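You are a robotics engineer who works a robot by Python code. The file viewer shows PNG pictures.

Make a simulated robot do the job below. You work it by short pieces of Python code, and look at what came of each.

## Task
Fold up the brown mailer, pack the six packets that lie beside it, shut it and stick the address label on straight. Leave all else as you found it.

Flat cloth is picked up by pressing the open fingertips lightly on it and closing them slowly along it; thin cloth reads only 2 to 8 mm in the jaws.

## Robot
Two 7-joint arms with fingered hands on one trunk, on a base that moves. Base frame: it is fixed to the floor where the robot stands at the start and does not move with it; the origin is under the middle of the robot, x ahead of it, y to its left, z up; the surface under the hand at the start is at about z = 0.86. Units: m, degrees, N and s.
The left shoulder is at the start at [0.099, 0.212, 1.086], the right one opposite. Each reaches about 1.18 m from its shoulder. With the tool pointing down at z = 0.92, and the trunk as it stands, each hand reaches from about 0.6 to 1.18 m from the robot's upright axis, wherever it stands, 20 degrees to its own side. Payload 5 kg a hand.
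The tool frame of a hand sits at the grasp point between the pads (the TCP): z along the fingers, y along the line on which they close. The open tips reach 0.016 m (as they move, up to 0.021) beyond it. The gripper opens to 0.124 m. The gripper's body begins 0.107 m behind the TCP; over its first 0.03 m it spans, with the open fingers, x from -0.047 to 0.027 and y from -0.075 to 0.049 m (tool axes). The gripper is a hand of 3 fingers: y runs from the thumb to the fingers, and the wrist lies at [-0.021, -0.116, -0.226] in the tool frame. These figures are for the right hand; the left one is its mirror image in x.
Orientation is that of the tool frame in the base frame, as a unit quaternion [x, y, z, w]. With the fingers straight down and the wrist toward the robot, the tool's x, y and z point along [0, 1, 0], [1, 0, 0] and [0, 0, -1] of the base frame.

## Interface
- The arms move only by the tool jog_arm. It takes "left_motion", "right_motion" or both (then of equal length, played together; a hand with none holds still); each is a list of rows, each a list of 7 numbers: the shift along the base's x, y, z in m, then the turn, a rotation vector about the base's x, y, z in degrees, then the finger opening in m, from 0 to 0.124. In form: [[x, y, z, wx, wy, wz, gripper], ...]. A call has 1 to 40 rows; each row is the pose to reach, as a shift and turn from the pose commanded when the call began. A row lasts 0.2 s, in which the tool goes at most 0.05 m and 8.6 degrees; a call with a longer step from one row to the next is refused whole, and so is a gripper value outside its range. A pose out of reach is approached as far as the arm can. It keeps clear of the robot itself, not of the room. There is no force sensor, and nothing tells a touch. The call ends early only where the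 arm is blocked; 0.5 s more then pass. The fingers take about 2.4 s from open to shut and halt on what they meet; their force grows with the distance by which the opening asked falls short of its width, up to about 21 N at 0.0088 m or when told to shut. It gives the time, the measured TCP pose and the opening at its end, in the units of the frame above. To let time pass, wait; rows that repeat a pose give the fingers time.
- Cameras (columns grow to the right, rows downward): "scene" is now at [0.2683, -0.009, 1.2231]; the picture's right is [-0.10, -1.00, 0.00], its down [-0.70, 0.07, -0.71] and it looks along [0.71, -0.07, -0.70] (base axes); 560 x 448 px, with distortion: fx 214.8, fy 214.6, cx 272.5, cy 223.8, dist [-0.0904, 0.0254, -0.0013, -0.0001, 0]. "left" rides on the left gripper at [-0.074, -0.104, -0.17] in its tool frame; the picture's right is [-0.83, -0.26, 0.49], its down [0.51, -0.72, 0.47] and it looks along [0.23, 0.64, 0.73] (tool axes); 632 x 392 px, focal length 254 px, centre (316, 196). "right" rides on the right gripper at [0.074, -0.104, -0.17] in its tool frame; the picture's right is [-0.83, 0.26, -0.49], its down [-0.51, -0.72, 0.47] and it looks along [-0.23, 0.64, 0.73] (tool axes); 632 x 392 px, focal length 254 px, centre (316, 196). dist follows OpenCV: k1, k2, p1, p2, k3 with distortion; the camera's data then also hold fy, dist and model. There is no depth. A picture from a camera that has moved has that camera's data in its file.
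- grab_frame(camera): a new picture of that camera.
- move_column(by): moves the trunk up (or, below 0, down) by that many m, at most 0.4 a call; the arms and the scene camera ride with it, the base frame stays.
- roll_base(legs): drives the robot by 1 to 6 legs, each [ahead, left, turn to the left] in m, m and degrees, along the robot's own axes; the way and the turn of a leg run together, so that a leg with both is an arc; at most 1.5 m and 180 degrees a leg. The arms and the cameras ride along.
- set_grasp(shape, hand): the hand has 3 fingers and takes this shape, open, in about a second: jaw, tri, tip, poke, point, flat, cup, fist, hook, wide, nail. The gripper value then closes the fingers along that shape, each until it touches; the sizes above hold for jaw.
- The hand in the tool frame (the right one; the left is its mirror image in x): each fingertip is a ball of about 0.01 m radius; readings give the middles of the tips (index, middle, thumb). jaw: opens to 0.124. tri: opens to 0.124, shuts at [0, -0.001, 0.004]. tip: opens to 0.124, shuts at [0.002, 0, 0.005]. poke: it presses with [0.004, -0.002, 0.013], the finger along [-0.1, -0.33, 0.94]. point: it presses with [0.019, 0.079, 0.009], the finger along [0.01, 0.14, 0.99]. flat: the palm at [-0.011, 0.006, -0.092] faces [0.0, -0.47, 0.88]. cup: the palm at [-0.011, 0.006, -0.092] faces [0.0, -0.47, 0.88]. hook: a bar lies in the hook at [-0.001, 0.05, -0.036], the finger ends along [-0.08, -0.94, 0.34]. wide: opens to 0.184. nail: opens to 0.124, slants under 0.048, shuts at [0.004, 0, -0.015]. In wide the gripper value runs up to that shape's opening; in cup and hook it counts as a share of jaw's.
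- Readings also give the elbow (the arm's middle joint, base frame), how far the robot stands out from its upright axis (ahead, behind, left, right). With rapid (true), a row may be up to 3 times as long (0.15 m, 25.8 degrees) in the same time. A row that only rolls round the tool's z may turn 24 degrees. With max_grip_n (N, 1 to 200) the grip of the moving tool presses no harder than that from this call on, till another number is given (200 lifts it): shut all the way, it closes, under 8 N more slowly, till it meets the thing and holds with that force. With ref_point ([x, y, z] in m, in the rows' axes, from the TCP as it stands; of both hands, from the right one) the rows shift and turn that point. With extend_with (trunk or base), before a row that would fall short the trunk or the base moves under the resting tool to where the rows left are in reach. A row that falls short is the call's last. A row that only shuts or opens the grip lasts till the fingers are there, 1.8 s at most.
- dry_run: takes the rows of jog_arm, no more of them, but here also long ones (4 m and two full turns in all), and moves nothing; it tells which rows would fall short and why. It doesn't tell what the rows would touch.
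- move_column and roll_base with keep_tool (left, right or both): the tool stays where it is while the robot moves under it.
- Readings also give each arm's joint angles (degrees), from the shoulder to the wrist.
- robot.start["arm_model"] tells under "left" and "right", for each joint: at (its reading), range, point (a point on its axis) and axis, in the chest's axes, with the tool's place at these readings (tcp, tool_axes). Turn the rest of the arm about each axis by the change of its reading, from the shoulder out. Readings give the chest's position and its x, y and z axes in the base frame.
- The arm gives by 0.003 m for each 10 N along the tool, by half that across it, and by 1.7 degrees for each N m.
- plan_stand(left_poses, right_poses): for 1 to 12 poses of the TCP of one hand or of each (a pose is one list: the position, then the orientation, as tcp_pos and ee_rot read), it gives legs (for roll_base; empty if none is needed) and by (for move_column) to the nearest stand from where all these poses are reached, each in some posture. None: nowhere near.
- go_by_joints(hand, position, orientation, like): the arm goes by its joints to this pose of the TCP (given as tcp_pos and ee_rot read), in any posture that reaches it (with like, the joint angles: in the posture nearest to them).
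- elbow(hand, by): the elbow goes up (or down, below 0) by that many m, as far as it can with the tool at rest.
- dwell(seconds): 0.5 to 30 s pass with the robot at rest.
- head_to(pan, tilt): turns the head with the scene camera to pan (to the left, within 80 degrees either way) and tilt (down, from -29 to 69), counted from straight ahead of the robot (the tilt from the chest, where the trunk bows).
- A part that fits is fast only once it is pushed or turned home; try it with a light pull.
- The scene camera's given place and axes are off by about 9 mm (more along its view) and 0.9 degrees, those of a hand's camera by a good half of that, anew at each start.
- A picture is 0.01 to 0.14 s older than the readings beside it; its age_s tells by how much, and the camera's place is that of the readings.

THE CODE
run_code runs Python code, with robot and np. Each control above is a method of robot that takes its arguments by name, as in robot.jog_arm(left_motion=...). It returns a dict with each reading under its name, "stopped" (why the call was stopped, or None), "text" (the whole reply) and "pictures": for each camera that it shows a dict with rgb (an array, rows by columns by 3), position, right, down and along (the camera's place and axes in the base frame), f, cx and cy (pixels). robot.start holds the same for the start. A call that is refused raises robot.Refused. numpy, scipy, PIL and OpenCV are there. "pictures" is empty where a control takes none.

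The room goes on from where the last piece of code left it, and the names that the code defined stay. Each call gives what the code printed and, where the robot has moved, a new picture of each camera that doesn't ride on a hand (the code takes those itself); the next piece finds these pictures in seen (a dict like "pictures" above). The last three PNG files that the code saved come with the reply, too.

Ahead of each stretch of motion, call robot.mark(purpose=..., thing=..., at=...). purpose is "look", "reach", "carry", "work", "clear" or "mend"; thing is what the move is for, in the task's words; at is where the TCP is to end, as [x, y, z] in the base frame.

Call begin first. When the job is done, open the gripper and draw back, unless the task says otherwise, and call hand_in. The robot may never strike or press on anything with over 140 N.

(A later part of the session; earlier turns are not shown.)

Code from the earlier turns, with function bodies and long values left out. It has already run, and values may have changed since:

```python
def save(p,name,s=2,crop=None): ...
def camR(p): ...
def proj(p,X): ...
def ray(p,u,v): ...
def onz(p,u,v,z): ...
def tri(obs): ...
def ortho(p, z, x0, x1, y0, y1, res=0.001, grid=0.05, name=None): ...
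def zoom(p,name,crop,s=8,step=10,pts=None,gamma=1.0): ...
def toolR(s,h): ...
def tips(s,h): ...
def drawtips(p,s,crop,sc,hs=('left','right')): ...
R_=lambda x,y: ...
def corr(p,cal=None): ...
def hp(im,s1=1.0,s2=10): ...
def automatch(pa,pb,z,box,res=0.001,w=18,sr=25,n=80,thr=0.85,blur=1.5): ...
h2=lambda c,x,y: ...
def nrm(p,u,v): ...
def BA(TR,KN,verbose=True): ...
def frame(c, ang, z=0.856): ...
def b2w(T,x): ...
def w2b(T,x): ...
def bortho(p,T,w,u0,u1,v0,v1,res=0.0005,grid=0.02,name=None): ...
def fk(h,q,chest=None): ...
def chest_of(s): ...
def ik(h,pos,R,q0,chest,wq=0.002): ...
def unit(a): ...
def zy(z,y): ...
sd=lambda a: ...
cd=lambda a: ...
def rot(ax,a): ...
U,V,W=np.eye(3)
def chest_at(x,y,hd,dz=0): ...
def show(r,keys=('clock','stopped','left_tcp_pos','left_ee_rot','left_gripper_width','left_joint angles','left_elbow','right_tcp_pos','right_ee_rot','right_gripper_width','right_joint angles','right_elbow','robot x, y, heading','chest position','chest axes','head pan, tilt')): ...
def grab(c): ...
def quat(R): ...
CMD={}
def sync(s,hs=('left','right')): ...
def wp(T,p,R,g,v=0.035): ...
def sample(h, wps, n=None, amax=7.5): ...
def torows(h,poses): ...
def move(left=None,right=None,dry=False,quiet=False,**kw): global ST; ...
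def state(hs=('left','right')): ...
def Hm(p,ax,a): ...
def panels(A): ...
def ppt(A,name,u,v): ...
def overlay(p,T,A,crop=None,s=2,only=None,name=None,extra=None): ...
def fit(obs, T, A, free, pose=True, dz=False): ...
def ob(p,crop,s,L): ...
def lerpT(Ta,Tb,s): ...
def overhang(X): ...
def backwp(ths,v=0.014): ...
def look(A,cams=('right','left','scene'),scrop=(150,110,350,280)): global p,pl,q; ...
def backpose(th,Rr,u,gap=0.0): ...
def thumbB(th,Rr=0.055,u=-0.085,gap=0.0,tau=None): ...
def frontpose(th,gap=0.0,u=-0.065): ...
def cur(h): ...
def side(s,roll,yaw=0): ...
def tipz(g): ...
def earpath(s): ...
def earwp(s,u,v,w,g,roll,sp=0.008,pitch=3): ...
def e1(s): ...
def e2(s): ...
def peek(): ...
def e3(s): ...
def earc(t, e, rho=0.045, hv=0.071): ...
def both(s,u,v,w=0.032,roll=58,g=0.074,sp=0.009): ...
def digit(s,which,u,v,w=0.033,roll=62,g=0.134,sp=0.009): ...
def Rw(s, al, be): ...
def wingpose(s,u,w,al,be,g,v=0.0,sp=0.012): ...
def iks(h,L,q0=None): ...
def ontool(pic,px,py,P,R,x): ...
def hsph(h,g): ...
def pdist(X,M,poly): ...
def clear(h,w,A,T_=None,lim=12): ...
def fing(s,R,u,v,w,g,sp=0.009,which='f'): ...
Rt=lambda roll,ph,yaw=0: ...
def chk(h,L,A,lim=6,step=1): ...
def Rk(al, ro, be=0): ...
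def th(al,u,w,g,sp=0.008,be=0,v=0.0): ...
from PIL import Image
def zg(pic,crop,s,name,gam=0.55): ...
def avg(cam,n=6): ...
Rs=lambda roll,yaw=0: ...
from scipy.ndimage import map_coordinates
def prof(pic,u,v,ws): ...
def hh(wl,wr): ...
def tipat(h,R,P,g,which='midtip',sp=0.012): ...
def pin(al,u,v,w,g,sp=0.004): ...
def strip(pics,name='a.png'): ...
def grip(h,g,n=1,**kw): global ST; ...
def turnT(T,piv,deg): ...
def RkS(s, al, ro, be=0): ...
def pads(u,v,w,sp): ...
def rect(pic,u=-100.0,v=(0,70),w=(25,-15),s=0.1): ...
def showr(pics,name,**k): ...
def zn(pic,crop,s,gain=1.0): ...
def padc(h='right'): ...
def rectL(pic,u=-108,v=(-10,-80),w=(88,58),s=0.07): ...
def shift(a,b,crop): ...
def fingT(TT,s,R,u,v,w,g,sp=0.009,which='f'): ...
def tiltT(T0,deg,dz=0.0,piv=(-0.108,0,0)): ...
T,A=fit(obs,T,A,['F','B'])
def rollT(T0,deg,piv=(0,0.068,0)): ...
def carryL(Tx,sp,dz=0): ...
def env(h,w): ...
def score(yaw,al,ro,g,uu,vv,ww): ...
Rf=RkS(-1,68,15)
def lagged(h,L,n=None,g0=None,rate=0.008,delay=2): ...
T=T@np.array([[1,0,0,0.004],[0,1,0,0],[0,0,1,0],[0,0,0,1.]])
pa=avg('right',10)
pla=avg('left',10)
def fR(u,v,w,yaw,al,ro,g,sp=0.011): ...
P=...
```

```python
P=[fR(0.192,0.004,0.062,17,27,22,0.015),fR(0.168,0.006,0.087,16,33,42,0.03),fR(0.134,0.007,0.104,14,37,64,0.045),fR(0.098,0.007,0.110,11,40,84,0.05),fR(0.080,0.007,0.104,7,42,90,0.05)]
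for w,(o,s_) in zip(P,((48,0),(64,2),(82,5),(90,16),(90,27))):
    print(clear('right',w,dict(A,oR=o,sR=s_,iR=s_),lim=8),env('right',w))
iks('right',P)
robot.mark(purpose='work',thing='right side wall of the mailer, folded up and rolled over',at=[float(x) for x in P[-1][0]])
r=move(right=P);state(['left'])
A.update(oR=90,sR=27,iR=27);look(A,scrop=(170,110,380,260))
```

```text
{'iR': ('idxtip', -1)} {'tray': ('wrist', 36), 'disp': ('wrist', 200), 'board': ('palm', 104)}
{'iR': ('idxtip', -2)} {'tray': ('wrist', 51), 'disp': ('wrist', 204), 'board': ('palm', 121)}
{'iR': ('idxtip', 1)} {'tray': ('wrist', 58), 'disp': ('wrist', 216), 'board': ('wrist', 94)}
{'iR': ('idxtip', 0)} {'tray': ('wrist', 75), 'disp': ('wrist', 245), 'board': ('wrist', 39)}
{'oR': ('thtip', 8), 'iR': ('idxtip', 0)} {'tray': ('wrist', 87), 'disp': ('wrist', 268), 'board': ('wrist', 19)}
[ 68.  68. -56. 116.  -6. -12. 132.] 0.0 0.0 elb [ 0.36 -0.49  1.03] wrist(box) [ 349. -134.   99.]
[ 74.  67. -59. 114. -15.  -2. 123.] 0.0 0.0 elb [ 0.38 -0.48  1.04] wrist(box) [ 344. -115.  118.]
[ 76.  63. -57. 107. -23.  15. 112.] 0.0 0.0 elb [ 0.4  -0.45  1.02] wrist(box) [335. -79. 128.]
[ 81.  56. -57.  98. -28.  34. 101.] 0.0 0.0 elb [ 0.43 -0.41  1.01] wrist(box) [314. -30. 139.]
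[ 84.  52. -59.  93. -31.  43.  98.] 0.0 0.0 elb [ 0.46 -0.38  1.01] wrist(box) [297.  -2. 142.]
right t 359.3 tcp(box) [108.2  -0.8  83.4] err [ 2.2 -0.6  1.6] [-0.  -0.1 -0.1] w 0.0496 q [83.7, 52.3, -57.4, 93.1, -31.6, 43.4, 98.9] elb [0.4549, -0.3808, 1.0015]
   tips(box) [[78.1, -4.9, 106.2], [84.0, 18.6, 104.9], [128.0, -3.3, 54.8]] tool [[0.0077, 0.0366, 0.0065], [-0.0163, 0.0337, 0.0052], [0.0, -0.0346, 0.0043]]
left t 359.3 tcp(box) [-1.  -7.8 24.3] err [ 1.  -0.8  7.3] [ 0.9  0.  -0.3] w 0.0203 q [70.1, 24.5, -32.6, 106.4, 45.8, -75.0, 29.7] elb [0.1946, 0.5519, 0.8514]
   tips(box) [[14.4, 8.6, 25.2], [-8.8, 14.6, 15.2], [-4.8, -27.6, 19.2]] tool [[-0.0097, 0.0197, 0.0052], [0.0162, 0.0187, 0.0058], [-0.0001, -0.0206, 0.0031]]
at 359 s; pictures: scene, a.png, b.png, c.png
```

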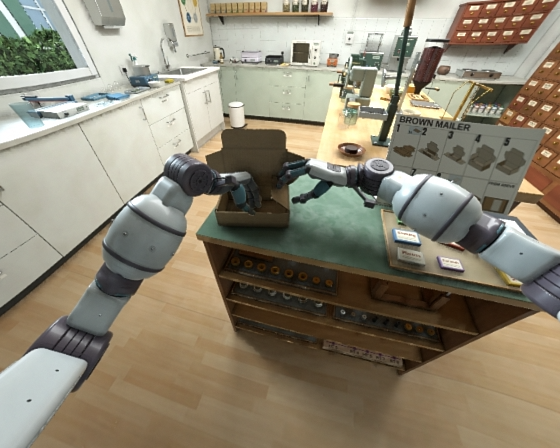

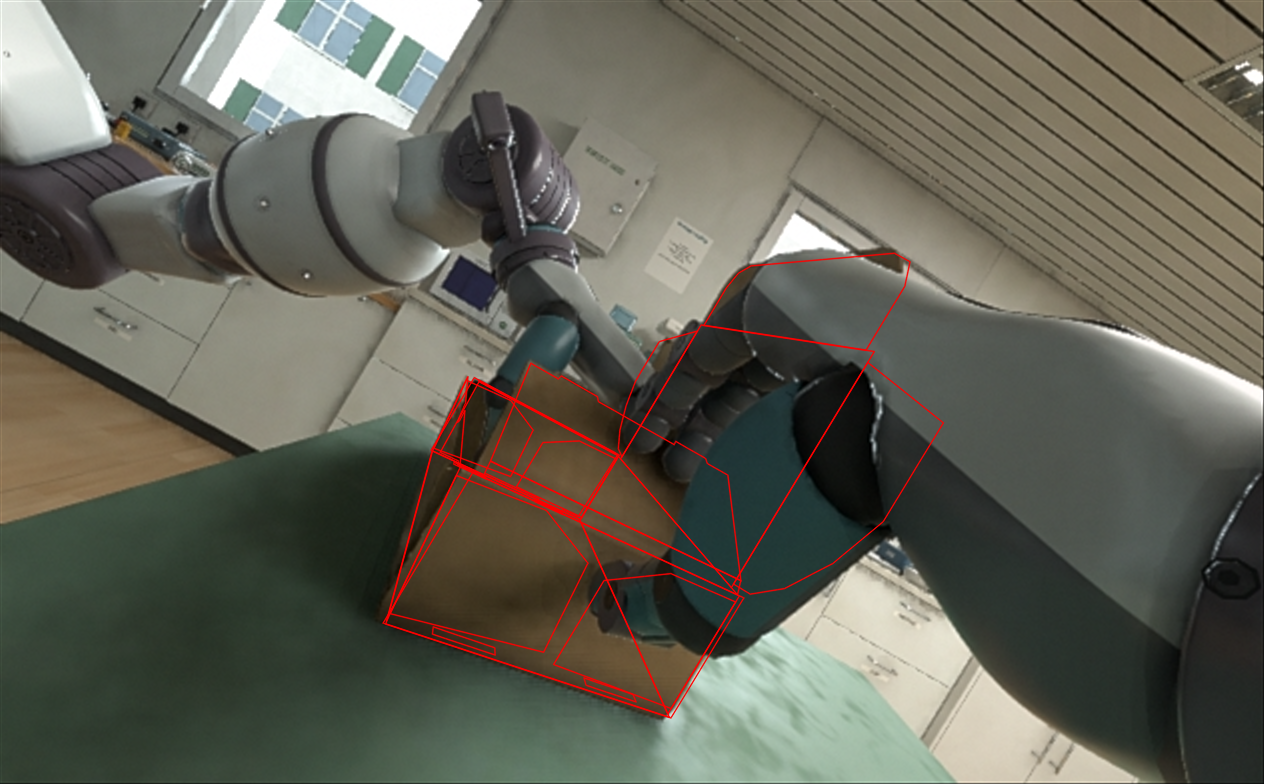

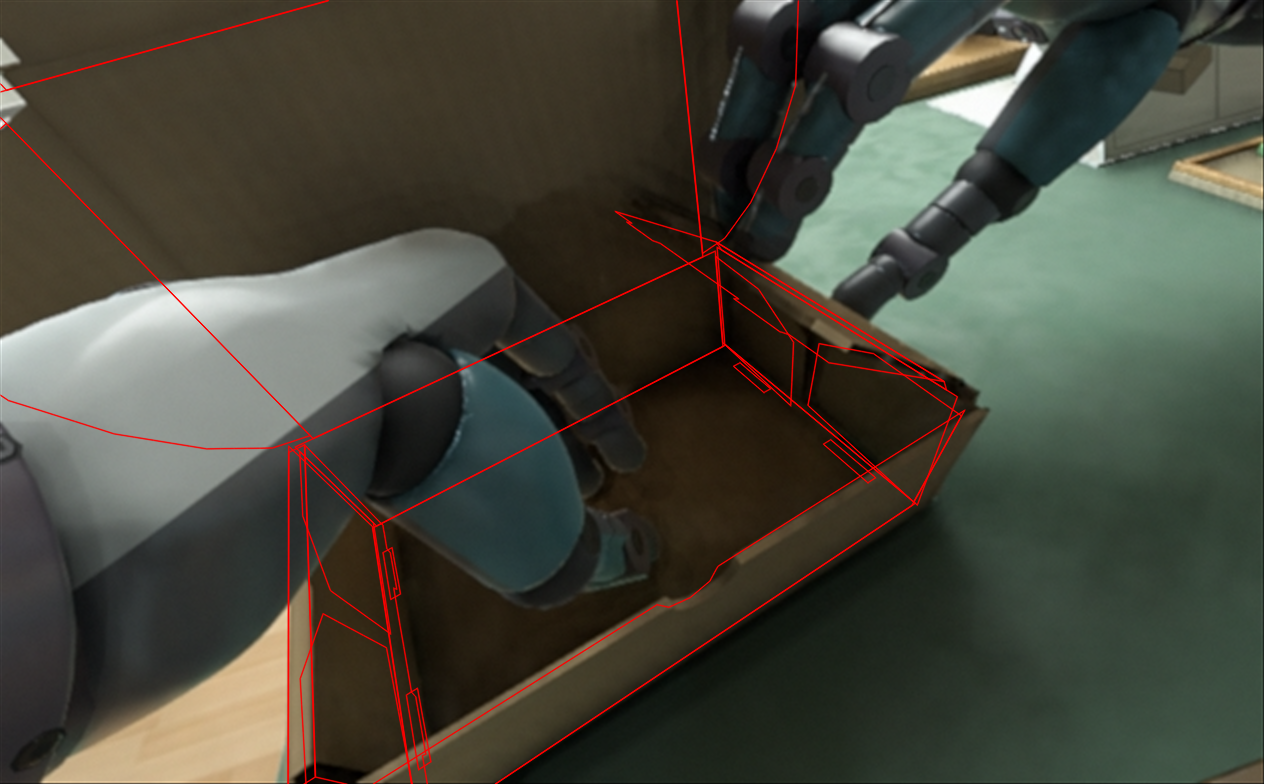

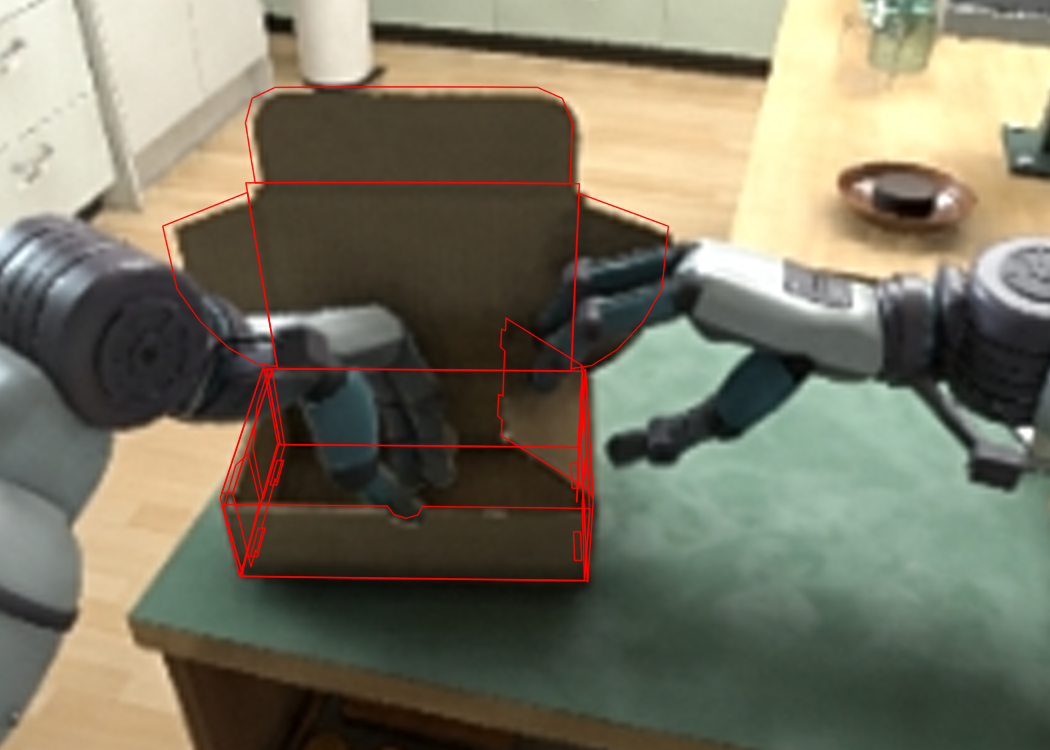

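```python
def thR(al,u,w,g,sp=0.008,yaw=0,v=0.002): return fingT(T,1,rot(W,-yaw)@RkS(1,al,90),u,v,w,g,sp,'t')
def pinR(al,u,v,w,g,sp=0.004):
    R=RkS(1,al,90);return wp(T,np.array([u,v,w])-R@[0,0,0.003],R,g,sp)
Q=[thR(51,0.1205,0.047,0.05,yaw=4),thR(65,0.1205,0.046,0.05,yaw=1),thR(80,0.1205,0.044,0.048),thR(82,0.1205,0.034,0.036),thR(82,0.120,0.028,0.024)]
nm_,C_,r_=hsph('right',0.05)
for w in Q:
    nm_,C_,r_=hsph('right',w[2]);X=w2b(T,w[0]+C_@w[1].T)*1000;f=X[nm_.index('idxtip')]
    ang=np.degrees(np.arctan2(103-f[0],f[2]-67))+np.degrees(np.arcsin(11.5/np.hypot(103-f[0],f[2]-67)))
    print(f.round(),round(ang),hh(CMD['left'],w),env('right',w)['board'],clear('right',w,dict(A,sR=ang/2,iR=ang/2),lim=4))
iks('right',Q)
```

```text
[65. -3. 90.] 74 ('idx1', 'midtip', 51) ('wrist', 29) {'oR': ('thtip', 1), 'iR': ('idxtip', -3)}
[57. -5. 75.] 95 ('idx1', 'midtip', 38) ('wrist', 62) {'oR': ('thtip', 1), 'iR': ('midtip', -2)}
[54. -7. 55.] 117 ('idx1', 'mid2', 28) ('wrist', 111) {'oR': ('thtip', 1), 'iR': ('idxtip', -1)}
[65. -6. 41.] 139 ('idx1', 'mid2', 33) ('wrist', 112) {'oR': ('thtip', 1), 'iR': ('midtip', -1)}
[77. -6. 33.] 158 ('idx1', 'mid1', 40) ('wrist', 107) {'oR': ('thtip', 0), 'iR': ('idxtip', -1)}
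[ 91.  51. -64.  91. -40.  46. 107.] 0.0 0.0 elb [ 0.48 -0.36  1.03] wrist(box) [275.  12. 161.]
[101.  49. -73.  91. -52.  51. 119.] 0.0 0.0 elb [ 0.5  -0.34  1.07] wrist(box) [242.  21. 194.]
[110.  46. -81.  91. -64.  56. 130.] 0.0 0.0 elb [ 0.53 -0.31  1.11] wrist(box) [200.  23. 218.]
[110.  46. -82.  91. -66.  57. 131.] 0.0 0.0 elb [ 0.53 -0.31  1.11] wrist(box) [200.  23. 210.]
[109.  46. -82.  91. -66.  56. 130.] 0.0 0.0 elb [ 0.53 -0.31  1.11] wrist(box) [206.  23. 203.]
at 359 s; pictures: none, as the robot has not moved
```

```python
Q=[thR(51,0.1205,0.047,0.05,yaw=5),thR(65,0.1205,0.046,0.05,yaw=1),thR(80,0.1205,0.044,0.048,0.007),thR(82,0.1205,0.036,0.036,0.003),thR(83,0.120,0.030,0.026,0.002)]
robot.mark(purpose='work',thing='right inner wall of the mailer, rolled over the ears',at=[float(x) for x in Q[-1][0]])
r=move(right=Q);state(['left'])
A.update(oR=90,sR=75,iR=80);look(A,scrop=(170,110,380,260))
```

```text
right t 362.8 tcp(box) [98.9  0.7 37.9] err [ 1.4 -1.3  1.1] [-0.  -0.3  0.1] w 0.0361 q [111.2, 45.9, -84.1, 91.0, -65.5, 56.4, 131.0] elb [0.5292, -0.313, 1.1216]
   tips(box) [[70.7, -8.3, 37.6], [70.8, 16.2, 37.9], [121.7, 0.2, 32.2]] tool [[0.0089, 0.028, 0.0036], [-0.0156, 0.0279, 0.0033], [0.0005, -0.0233, 0.003]]
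left t 362.8 tcp(box) [-1.2 -8.  23.9] err [ 0.8 -1.   6.9] [ 0.6  0.  -0.3] w 0.021 q [70.0, 24.5, -32.6, 106.4, 45.9, -75.1, 29.7] elb [0.1946, 0.5519, 0.8514]
   tips(box) [[14.3, 8.4, 24.7], [-8.9, 15.6, 15.8], [-4.9, -27.9, 18.8]] tool [[-0.0097, 0.0197, 0.0052], [0.0161, 0.02, 0.0048], [-0.0001, -0.0206, 0.0031]]
at 363 s; pictures: scene, a.png, b.png, c.png
```

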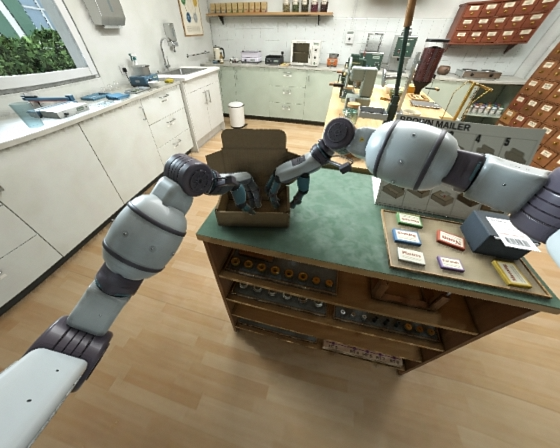

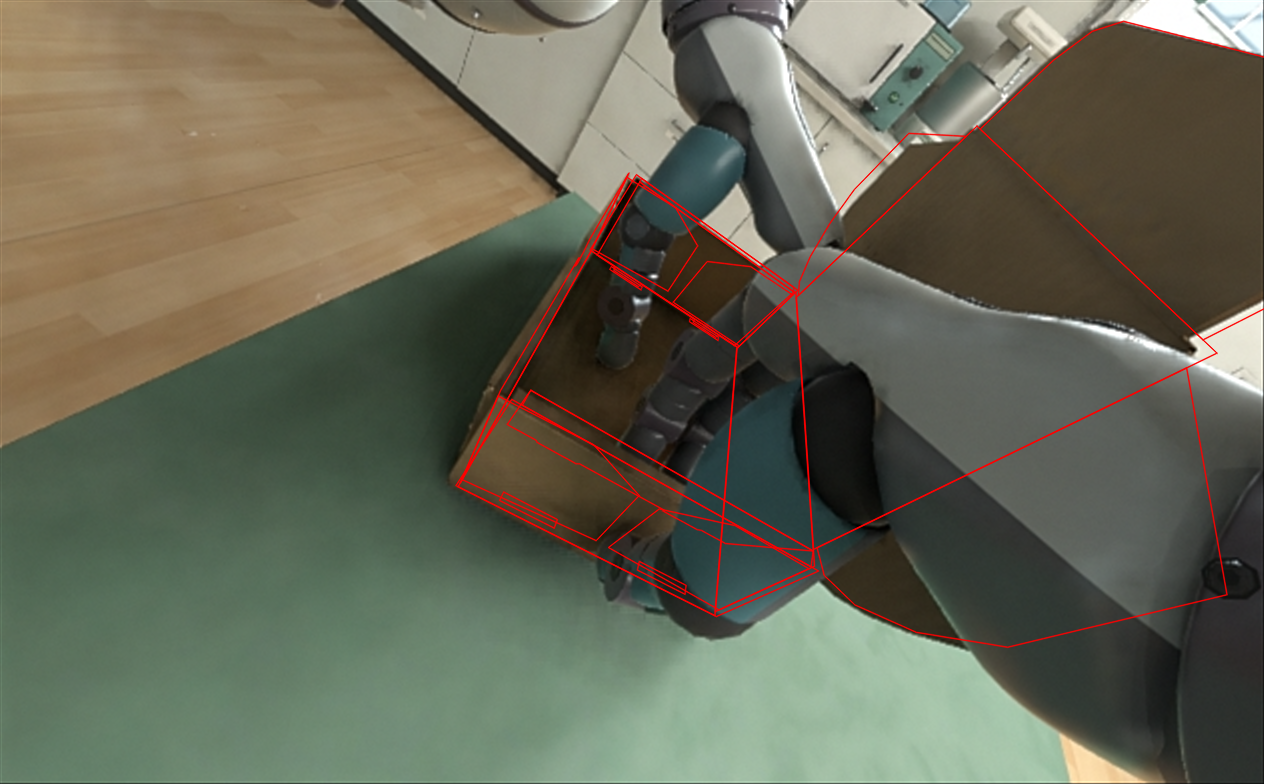

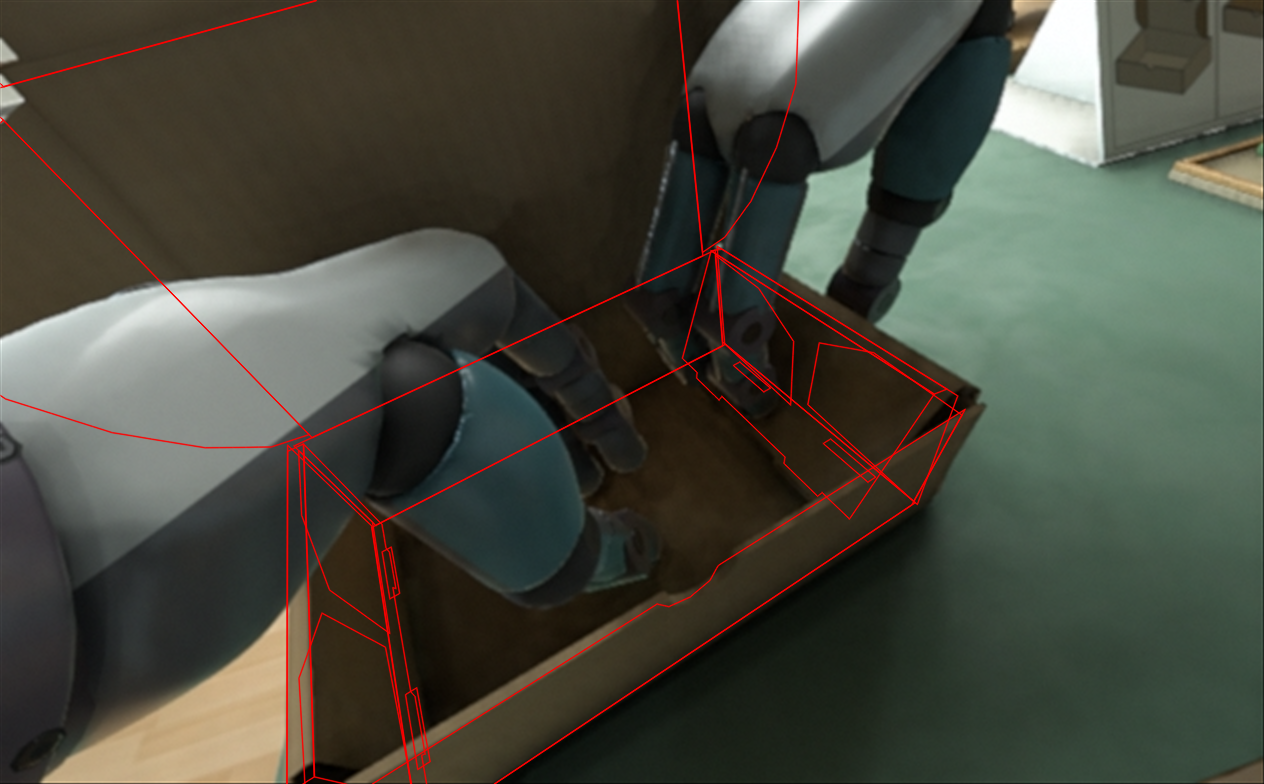

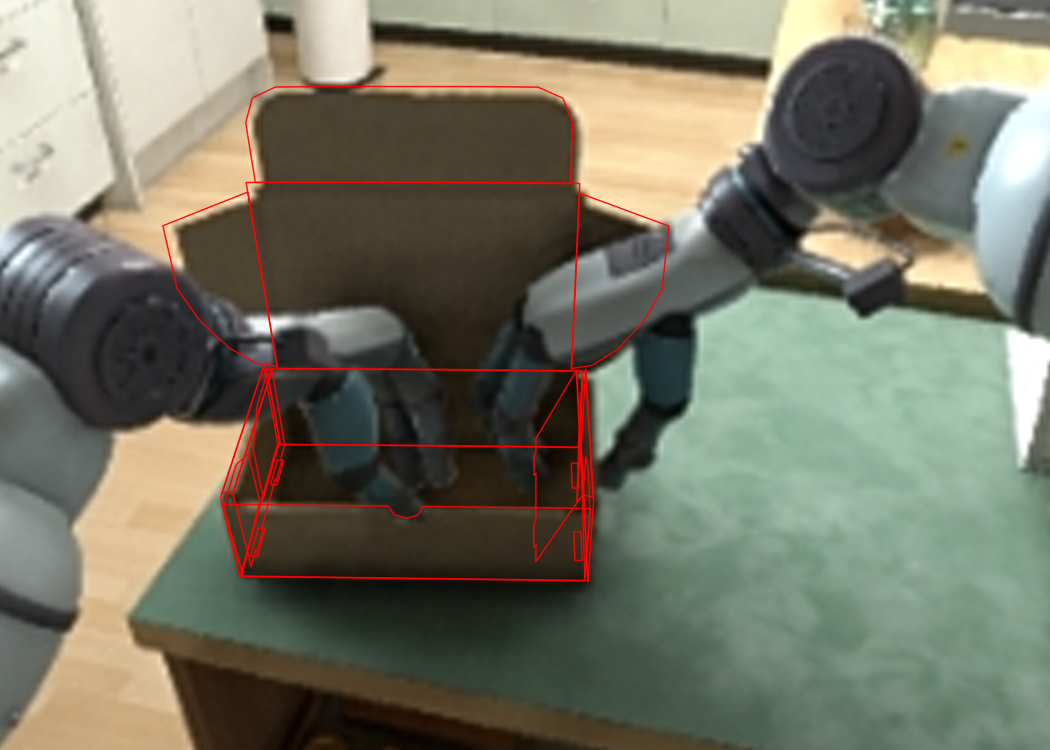

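```python
r=move(right=[pinR(82,0.1015,0.002,0.030,0.012,0.0015),pinR(81,0.1045,0.002,0.0235,0.0,0.0012)],max_grip_n=10)
if r['right_gripper_width']>0.0145: r=grip('right',0.0,5)
state(['left'])
A.update(sR=85,iR=95);look(A,scrop=(170,110,380,260))
def rectP(pic,u,v,w,s):
    ref=corr(pic);vv,ww=np.meshgrid(np.arange(v[0],v[1],s*np.sign(v[1]-v[0])),np.arange(w[0],w[1],-s))
    X=np.stack([np.full_like(vv,u),vv,ww],-1).reshape(-1,3)/1000
    P=np.array(proj(ref,b2w(T,X)));return np.stack([map_coordinates(pic['rgb'][...,c].astype(float),[P[:,1],P[:,0]],order=3) for c in range(3)],-1).reshape(*vv.shape,3)
def showP(pics,name,u,v,w,s,ax=0):
    im=np.concatenate([rectP(x,u,v,w,s) for x in pics],ax);lo,hi=np.percentile(im,[0.5,99.5]);Image.fromarray((((im-lo)/(hi-lo)).clip(0,1)**0.7*255).astype('uint8')).save(name)
r0=avg('right',6);l0=avg('left',6)
showP([l0],'b.png',100.,(75,-60),(35,-15),0.12);showP([r0],'a.png',108.,(-85,0),(90,-10),0.12)
```

```text
right t 365.6 tcp(box) [104.8   1.2  34.6] err [-0.1 -0.8  8.1] [ 0.1 -0.1 -0.1] w 0.0236 q [109.6, 46.9, -83.0, 90.9, -64.0, 55.5, 128.8] elb [0.5227, -0.321, 1.114]
   tips(box) [[85.4, -7.1, 32.2], [83.6, 16.6, 33.5], [120.7, 0.4, 30.3]] tool [[0.0083, 0.0188, 0.0053], [-0.0154, 0.0208, 0.0044], [0.0008, -0.0163, 0.0018]]
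right t 366.9 tcp(box) [104.8   1.2  34.6] err [-0.1 -0.8  8.1] [-0.  -0.1 -0.1] w 0.0236 q [109.6, 46.9, -83.0, 90.9, -64.0, 55.5, 128.7] elb [0.5227, -0.321, 1.114]
   tips(box) [[85.4, -7.1, 32.3], [83.6, 16.6, 33.5], [120.7, 0.4, 30.3]] tool [[0.0083, 0.0188, 0.0053], [-0.0154, 0.0208, 0.0044], [0.0008, -0.0163, 0.0018]]
left t 366.9 tcp(box) [-0.8 -8.  23.7] err [ 1.2 -1.   6.7] [ 0.9  0.  -0.3] w 0.0209 q [70.0, 24.5, -32.6, 106.4, 45.8, -75.0, 29.6] elb [0.1946, 0.5519, 0.8514]
   tips(box) [[14.6, 8.5, 24.6], [-8.4, 15.4, 15.7], [-4.6, -27.8, 18.6]] tool [[-0.0097, 0.0197, 0.0052], [0.0159, 0.0197, 0.0049], [-0.0001, -0.0206, 0.0031]]
at 367 s; pictures: scene, c.png, b.png, a.png
```

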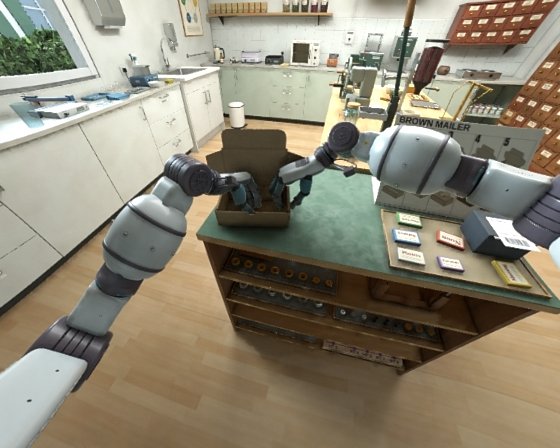

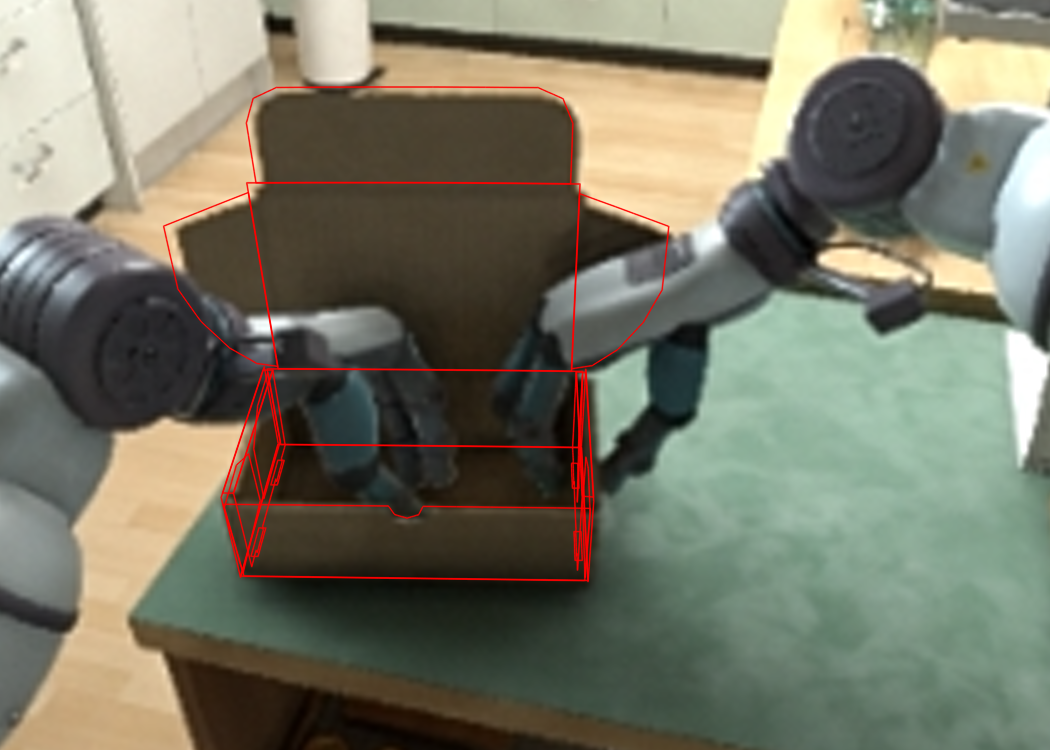

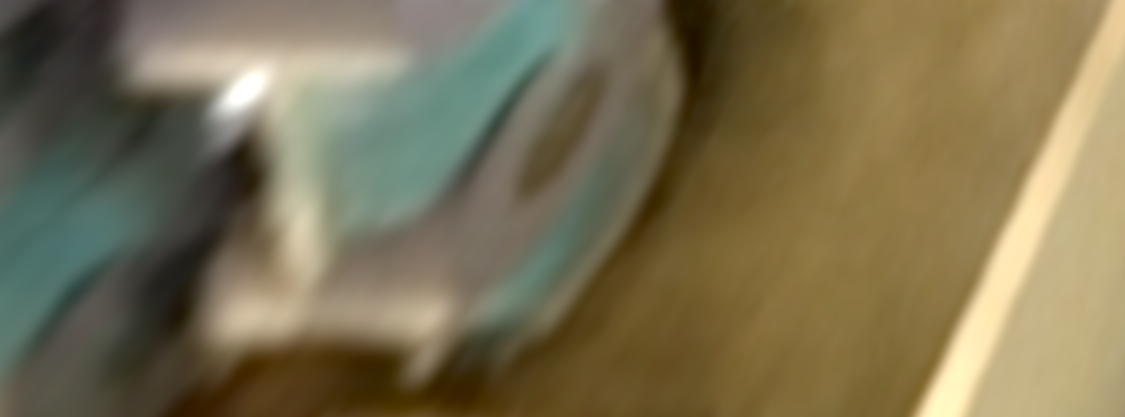

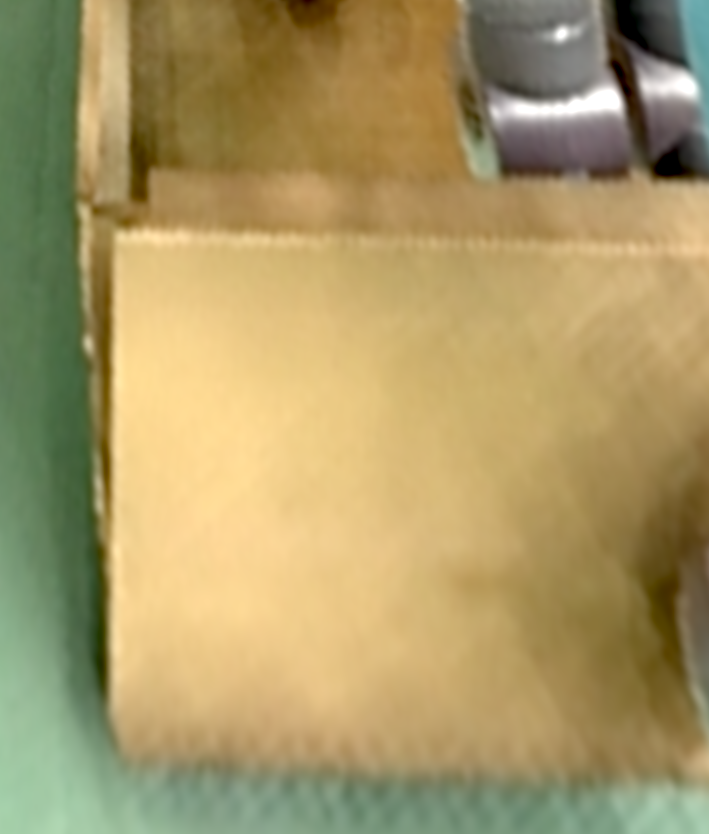

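```python
r=move(right=[pinR(81,0.1055,0.002,0.029,0.0,0.0015)],max_grip_n=13)
r=grip('right',0.0,6)
r1=avg('right',6);l1=avg('left',6)
showP([r0,r1],'a.png',108.,(-85,0),(90,-10),0.14,1)
zg(l1,(330,130,500,280),7,'b.png',0.6)
```

```text
right t 368.0 tcp(box) [105.7   1.2  33.7] err [-0.3 -0.8  1.7] [ 0.1 -0.4 -0.1] w 0.0221 q [109.7, 47.0, -83.0, 91.0, -64.0, 55.7, 128.8] elb [0.5214, -0.3189, 1.1154]
   tips(box) [[85.7, -7.2, 32.8], [83.6, 16.4, 32.3], [121.5, 0.4, 29.5]] tool [[0.0084, 0.0196, 0.0039], [-0.0152, 0.0216, 0.0047], [0.0008, -0.0163, 0.0018]]
right t 369.6 tcp(box) [105.7   1.3  33.6] err [-0.3 -0.7  1.6] [ 0.1 -0.4 -0.1] w 0.0222 q [109.7, 47.0, -83.0, 91.0, -64.0, 55.7, 128.8] elb [0.5214, -0.3189, 1.1154]
   tips(box) [[83.6, -6.7, 32.7], [84.8, 16.6, 32.9], [121.5, 0.5, 29.4]] tool [[0.008, 0.0217, 0.0042], [-0.0153, 0.0206, 0.0039], [0.0008, -0.0163, 0.0018]]
at 370 s; pictures: scene, a.png, b.png
```

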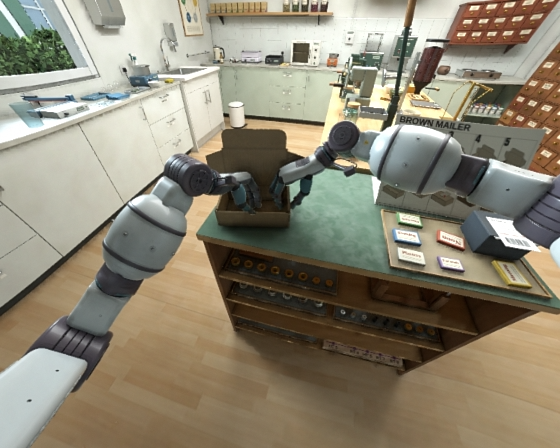

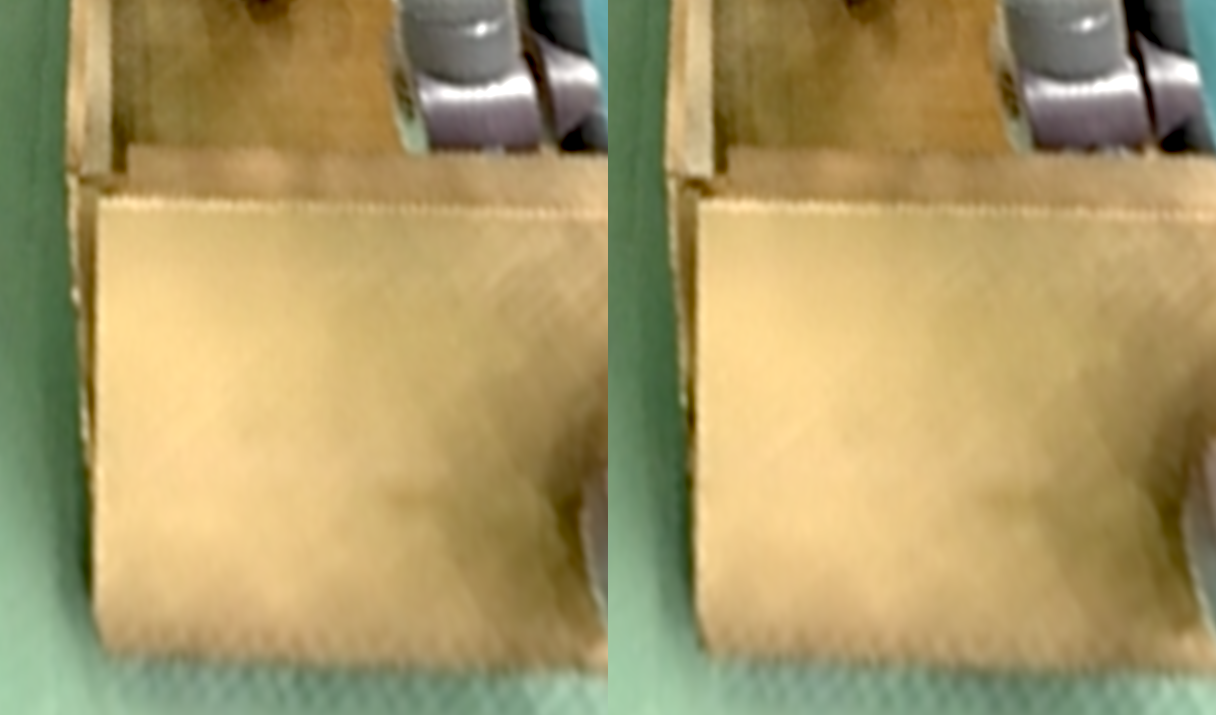

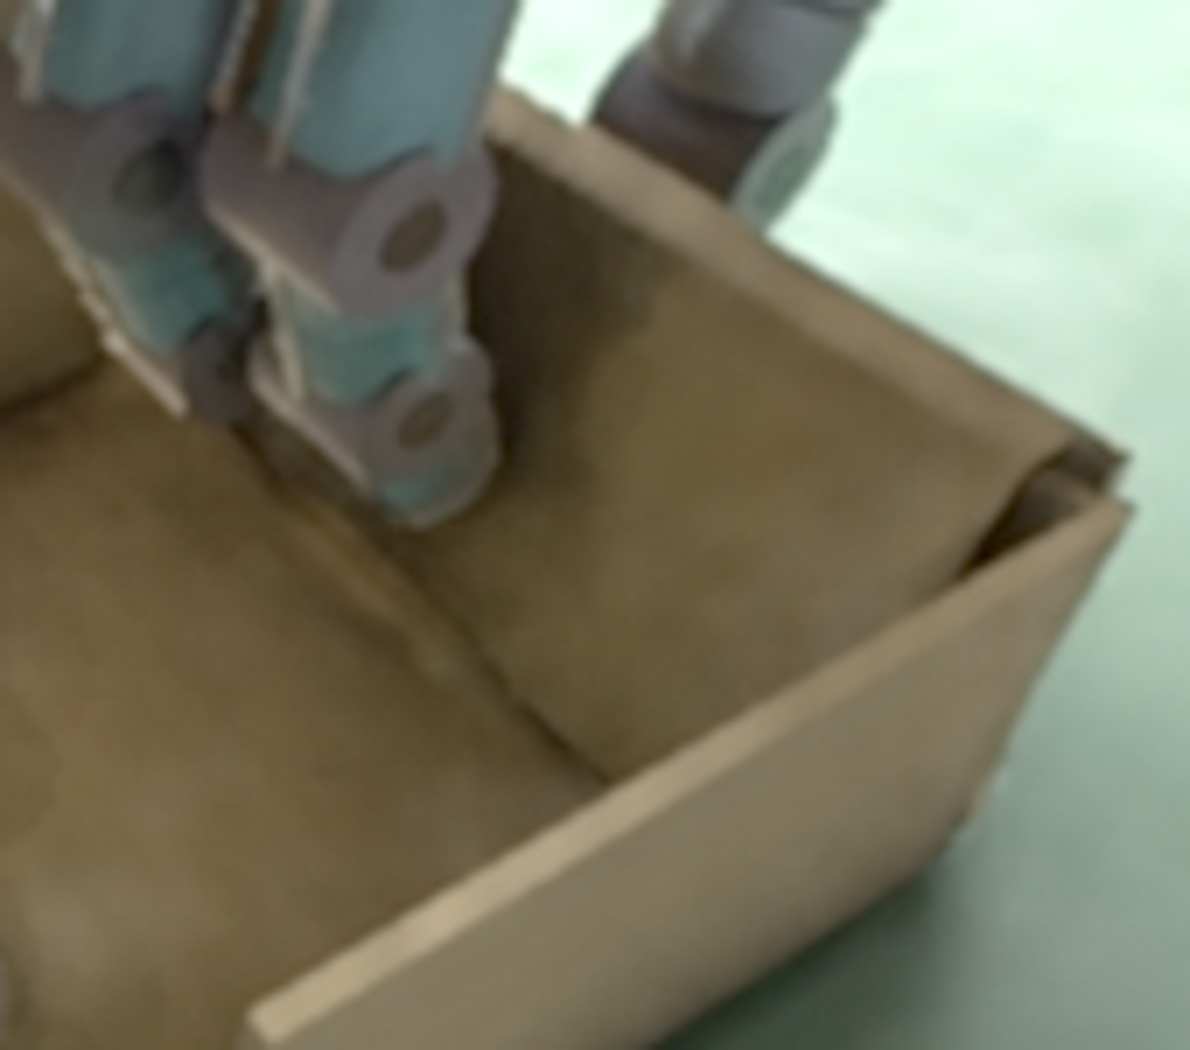

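```python
r=move(right=[pinR(77,0.1058,0.002,0.0315,0.0,0.0008),pinR(73,0.106,0.002,0.033,0.0,0.0005)])
r2=avg('right',6);l2=avg('left',6);state(['left'])
showP([r1,r2],'a.png',108.,(-85,0),(90,-10),0.14,1)
zg(l2,(330,130,500,280),7,'b.png',0.6)
```

```text
right t 371.5 tcp(box) [106.5   1.2  35.1] err [-0.4 -0.8 -0.8] [-0.  -0.5  0.2] w 0.0199 q [105.0, 48.7, -78.6, 90.5, -57.5, 53.4, 121.8] elb [0.5127, -0.3388, 1.0933]
   tips(box) [[85.7, -5.8, 35.6], [85.3, 16.6, 35.6], [121.3, 0.0, 29.0]] tool [[0.007, 0.0201, 0.0054], [-0.0154, 0.0204, 0.0055], [0.0013, -0.0159, 0.0016]]
left t 371.5 tcp(box) [-2.7 -8.5 23.7] err [-0.7 -1.5  6.7] [ 1.  -0.1 -0.3] w 0.0202 q [70.1, 24.5, -32.6, 106.4, 45.9, -75.0, 29.7] elb [0.1946, 0.5519, 0.8514]
   tips(box) [[12.8, 7.9, 24.6], [-10.4, 13.9, 14.6], [-6.5, -28.3, 18.5]] tool [[-0.0097, 0.0197, 0.0052], [0.0162, 0.0186, 0.0058], [-0.0001, -0.0206, 0.0031]]
at 372 s; pictures: scene, a.png, b.png
```

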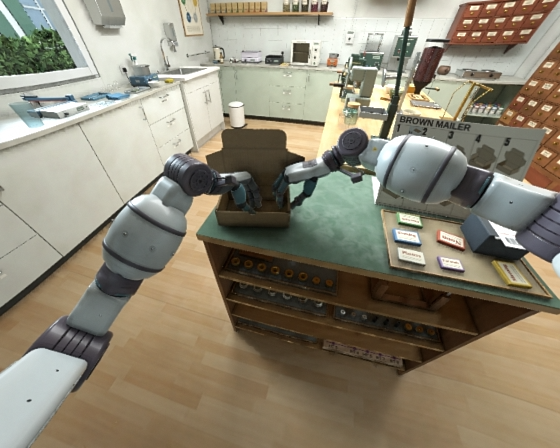

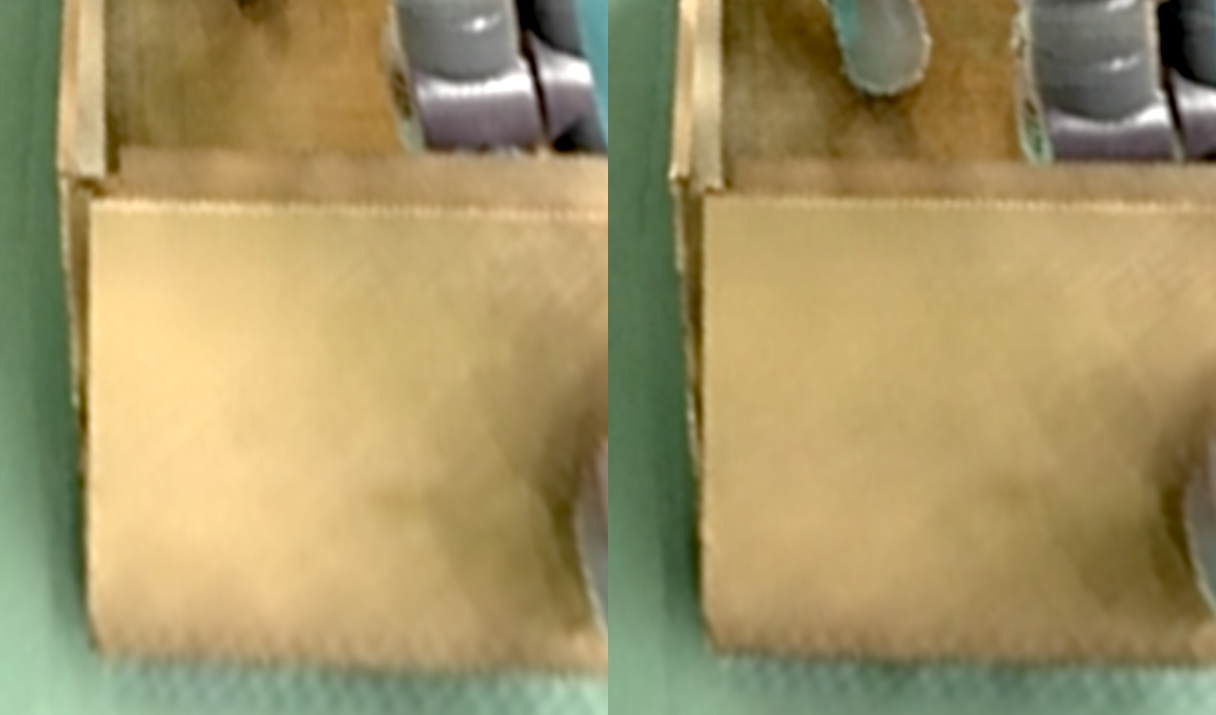

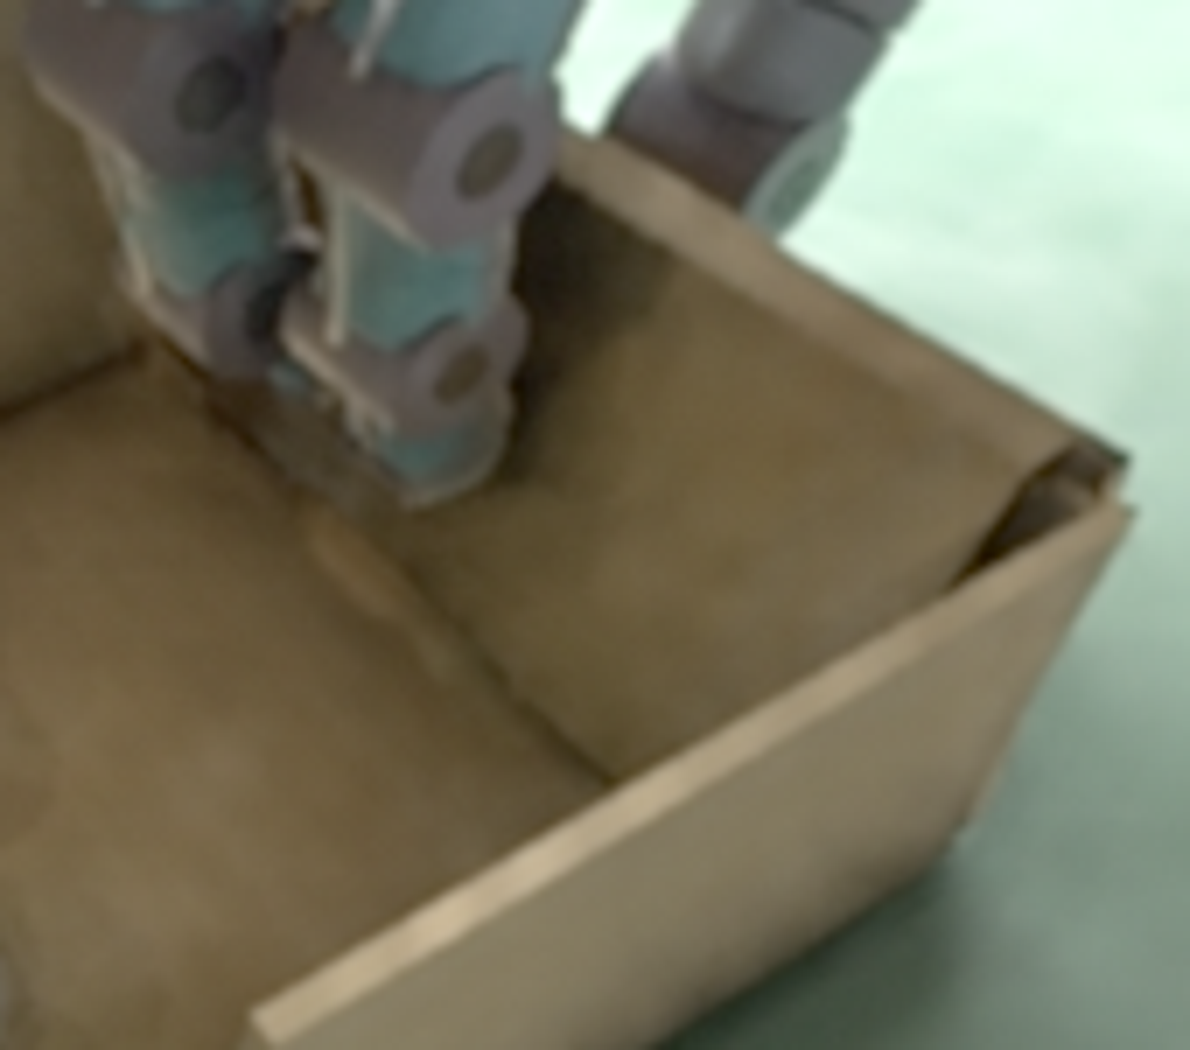

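```python
L=[pinR(78,0.1035,0.002,0.032,0.031,0.001),pinR(86,0.102,0.002,0.021,0.033,0.003)]
print(hh(CMD['left'],L[-1]),clear('right',L[-1],dict(A,sR=83,iR=83),lim=6))
r=move(right=L,max_grip_n=200)
r=move(right=[pinR(85,0.1025,0.002,0.021,0.012,0.0003),pinR(80,0.105,0.002,0.0225,0.0,0.0006),pinR(75,0.1068,0.002,0.024,0.0,0.0005)])
r3=avg('right',6);l3=avg('left',6);state(['left'])
showP([r2,r3],'a.png',108.,(-85,0),(90,-10),0.14,1)
zg(l3,(330,130,500,280),7,'b.png',0.6)
```

```text
('idx1', 'mid1', 34) {'iR': ('idxtip', 3)}
right t 374.2 tcp(box) [103.3   1.8  25.5] err [ 1.1 -0.2  1.5] [-0.1  0.   0. ] w 0.0329 q [111.4, 45.2, -85.2, 90.5, -67.9, 57.5, 132.3] elb [0.5271, -0.307, 1.1212]
   tips(box) [[76.1, -7.5, 22.7], [75.9, 17.8, 21.9], [130.7, 1.6, 20.2]] tool [[0.0093, 0.027, 0.0047], [-0.016, 0.0271, 0.0055], [0.0002, -0.0277, 0.0034]]
right t 377.3 tcp(box) [108.9   1.9  24.9] err [ 1.3 -0.1 -2. ] [-0.1 -0.3  0.1] w 0.0141 q [105.1, 48.3, -79.3, 90.1, -59.2, 53.9, 122.7] elb [0.5138, -0.3328, 1.0928]
   tips(box) [[93.5, -5.5, 25.7], [92.0, 17.1, 24.4], [116.9, 1.0, 21.3]] tool [[0.0074, 0.0151, 0.0031], [-0.0152, 0.0162, 0.0047], [0.0009, -0.0087, 0.0014]]
left t 377.3 tcp(box) [-3.6 -6.2 23.7] err [-1.6  0.8  6.7] [ 0.7  0.  -0.2] w 0.0197 q [70.2, 24.5, -32.5, 106.4, 45.8, -75.2, 29.7] elb [0.1982, 0.5525, 0.8548]
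   tips(box) [[10.5, 9.7, 24.3], [-11.9, 16.3, 16.6], [-7.4, -26.4, 17.7]] tool [[-0.0087, 0.0188, 0.0049], [0.0159, 0.0189, 0.0037], [0.0001, -0.0211, 0.0039]]
at 377 s; pictures: scene, a.png, b.png
```

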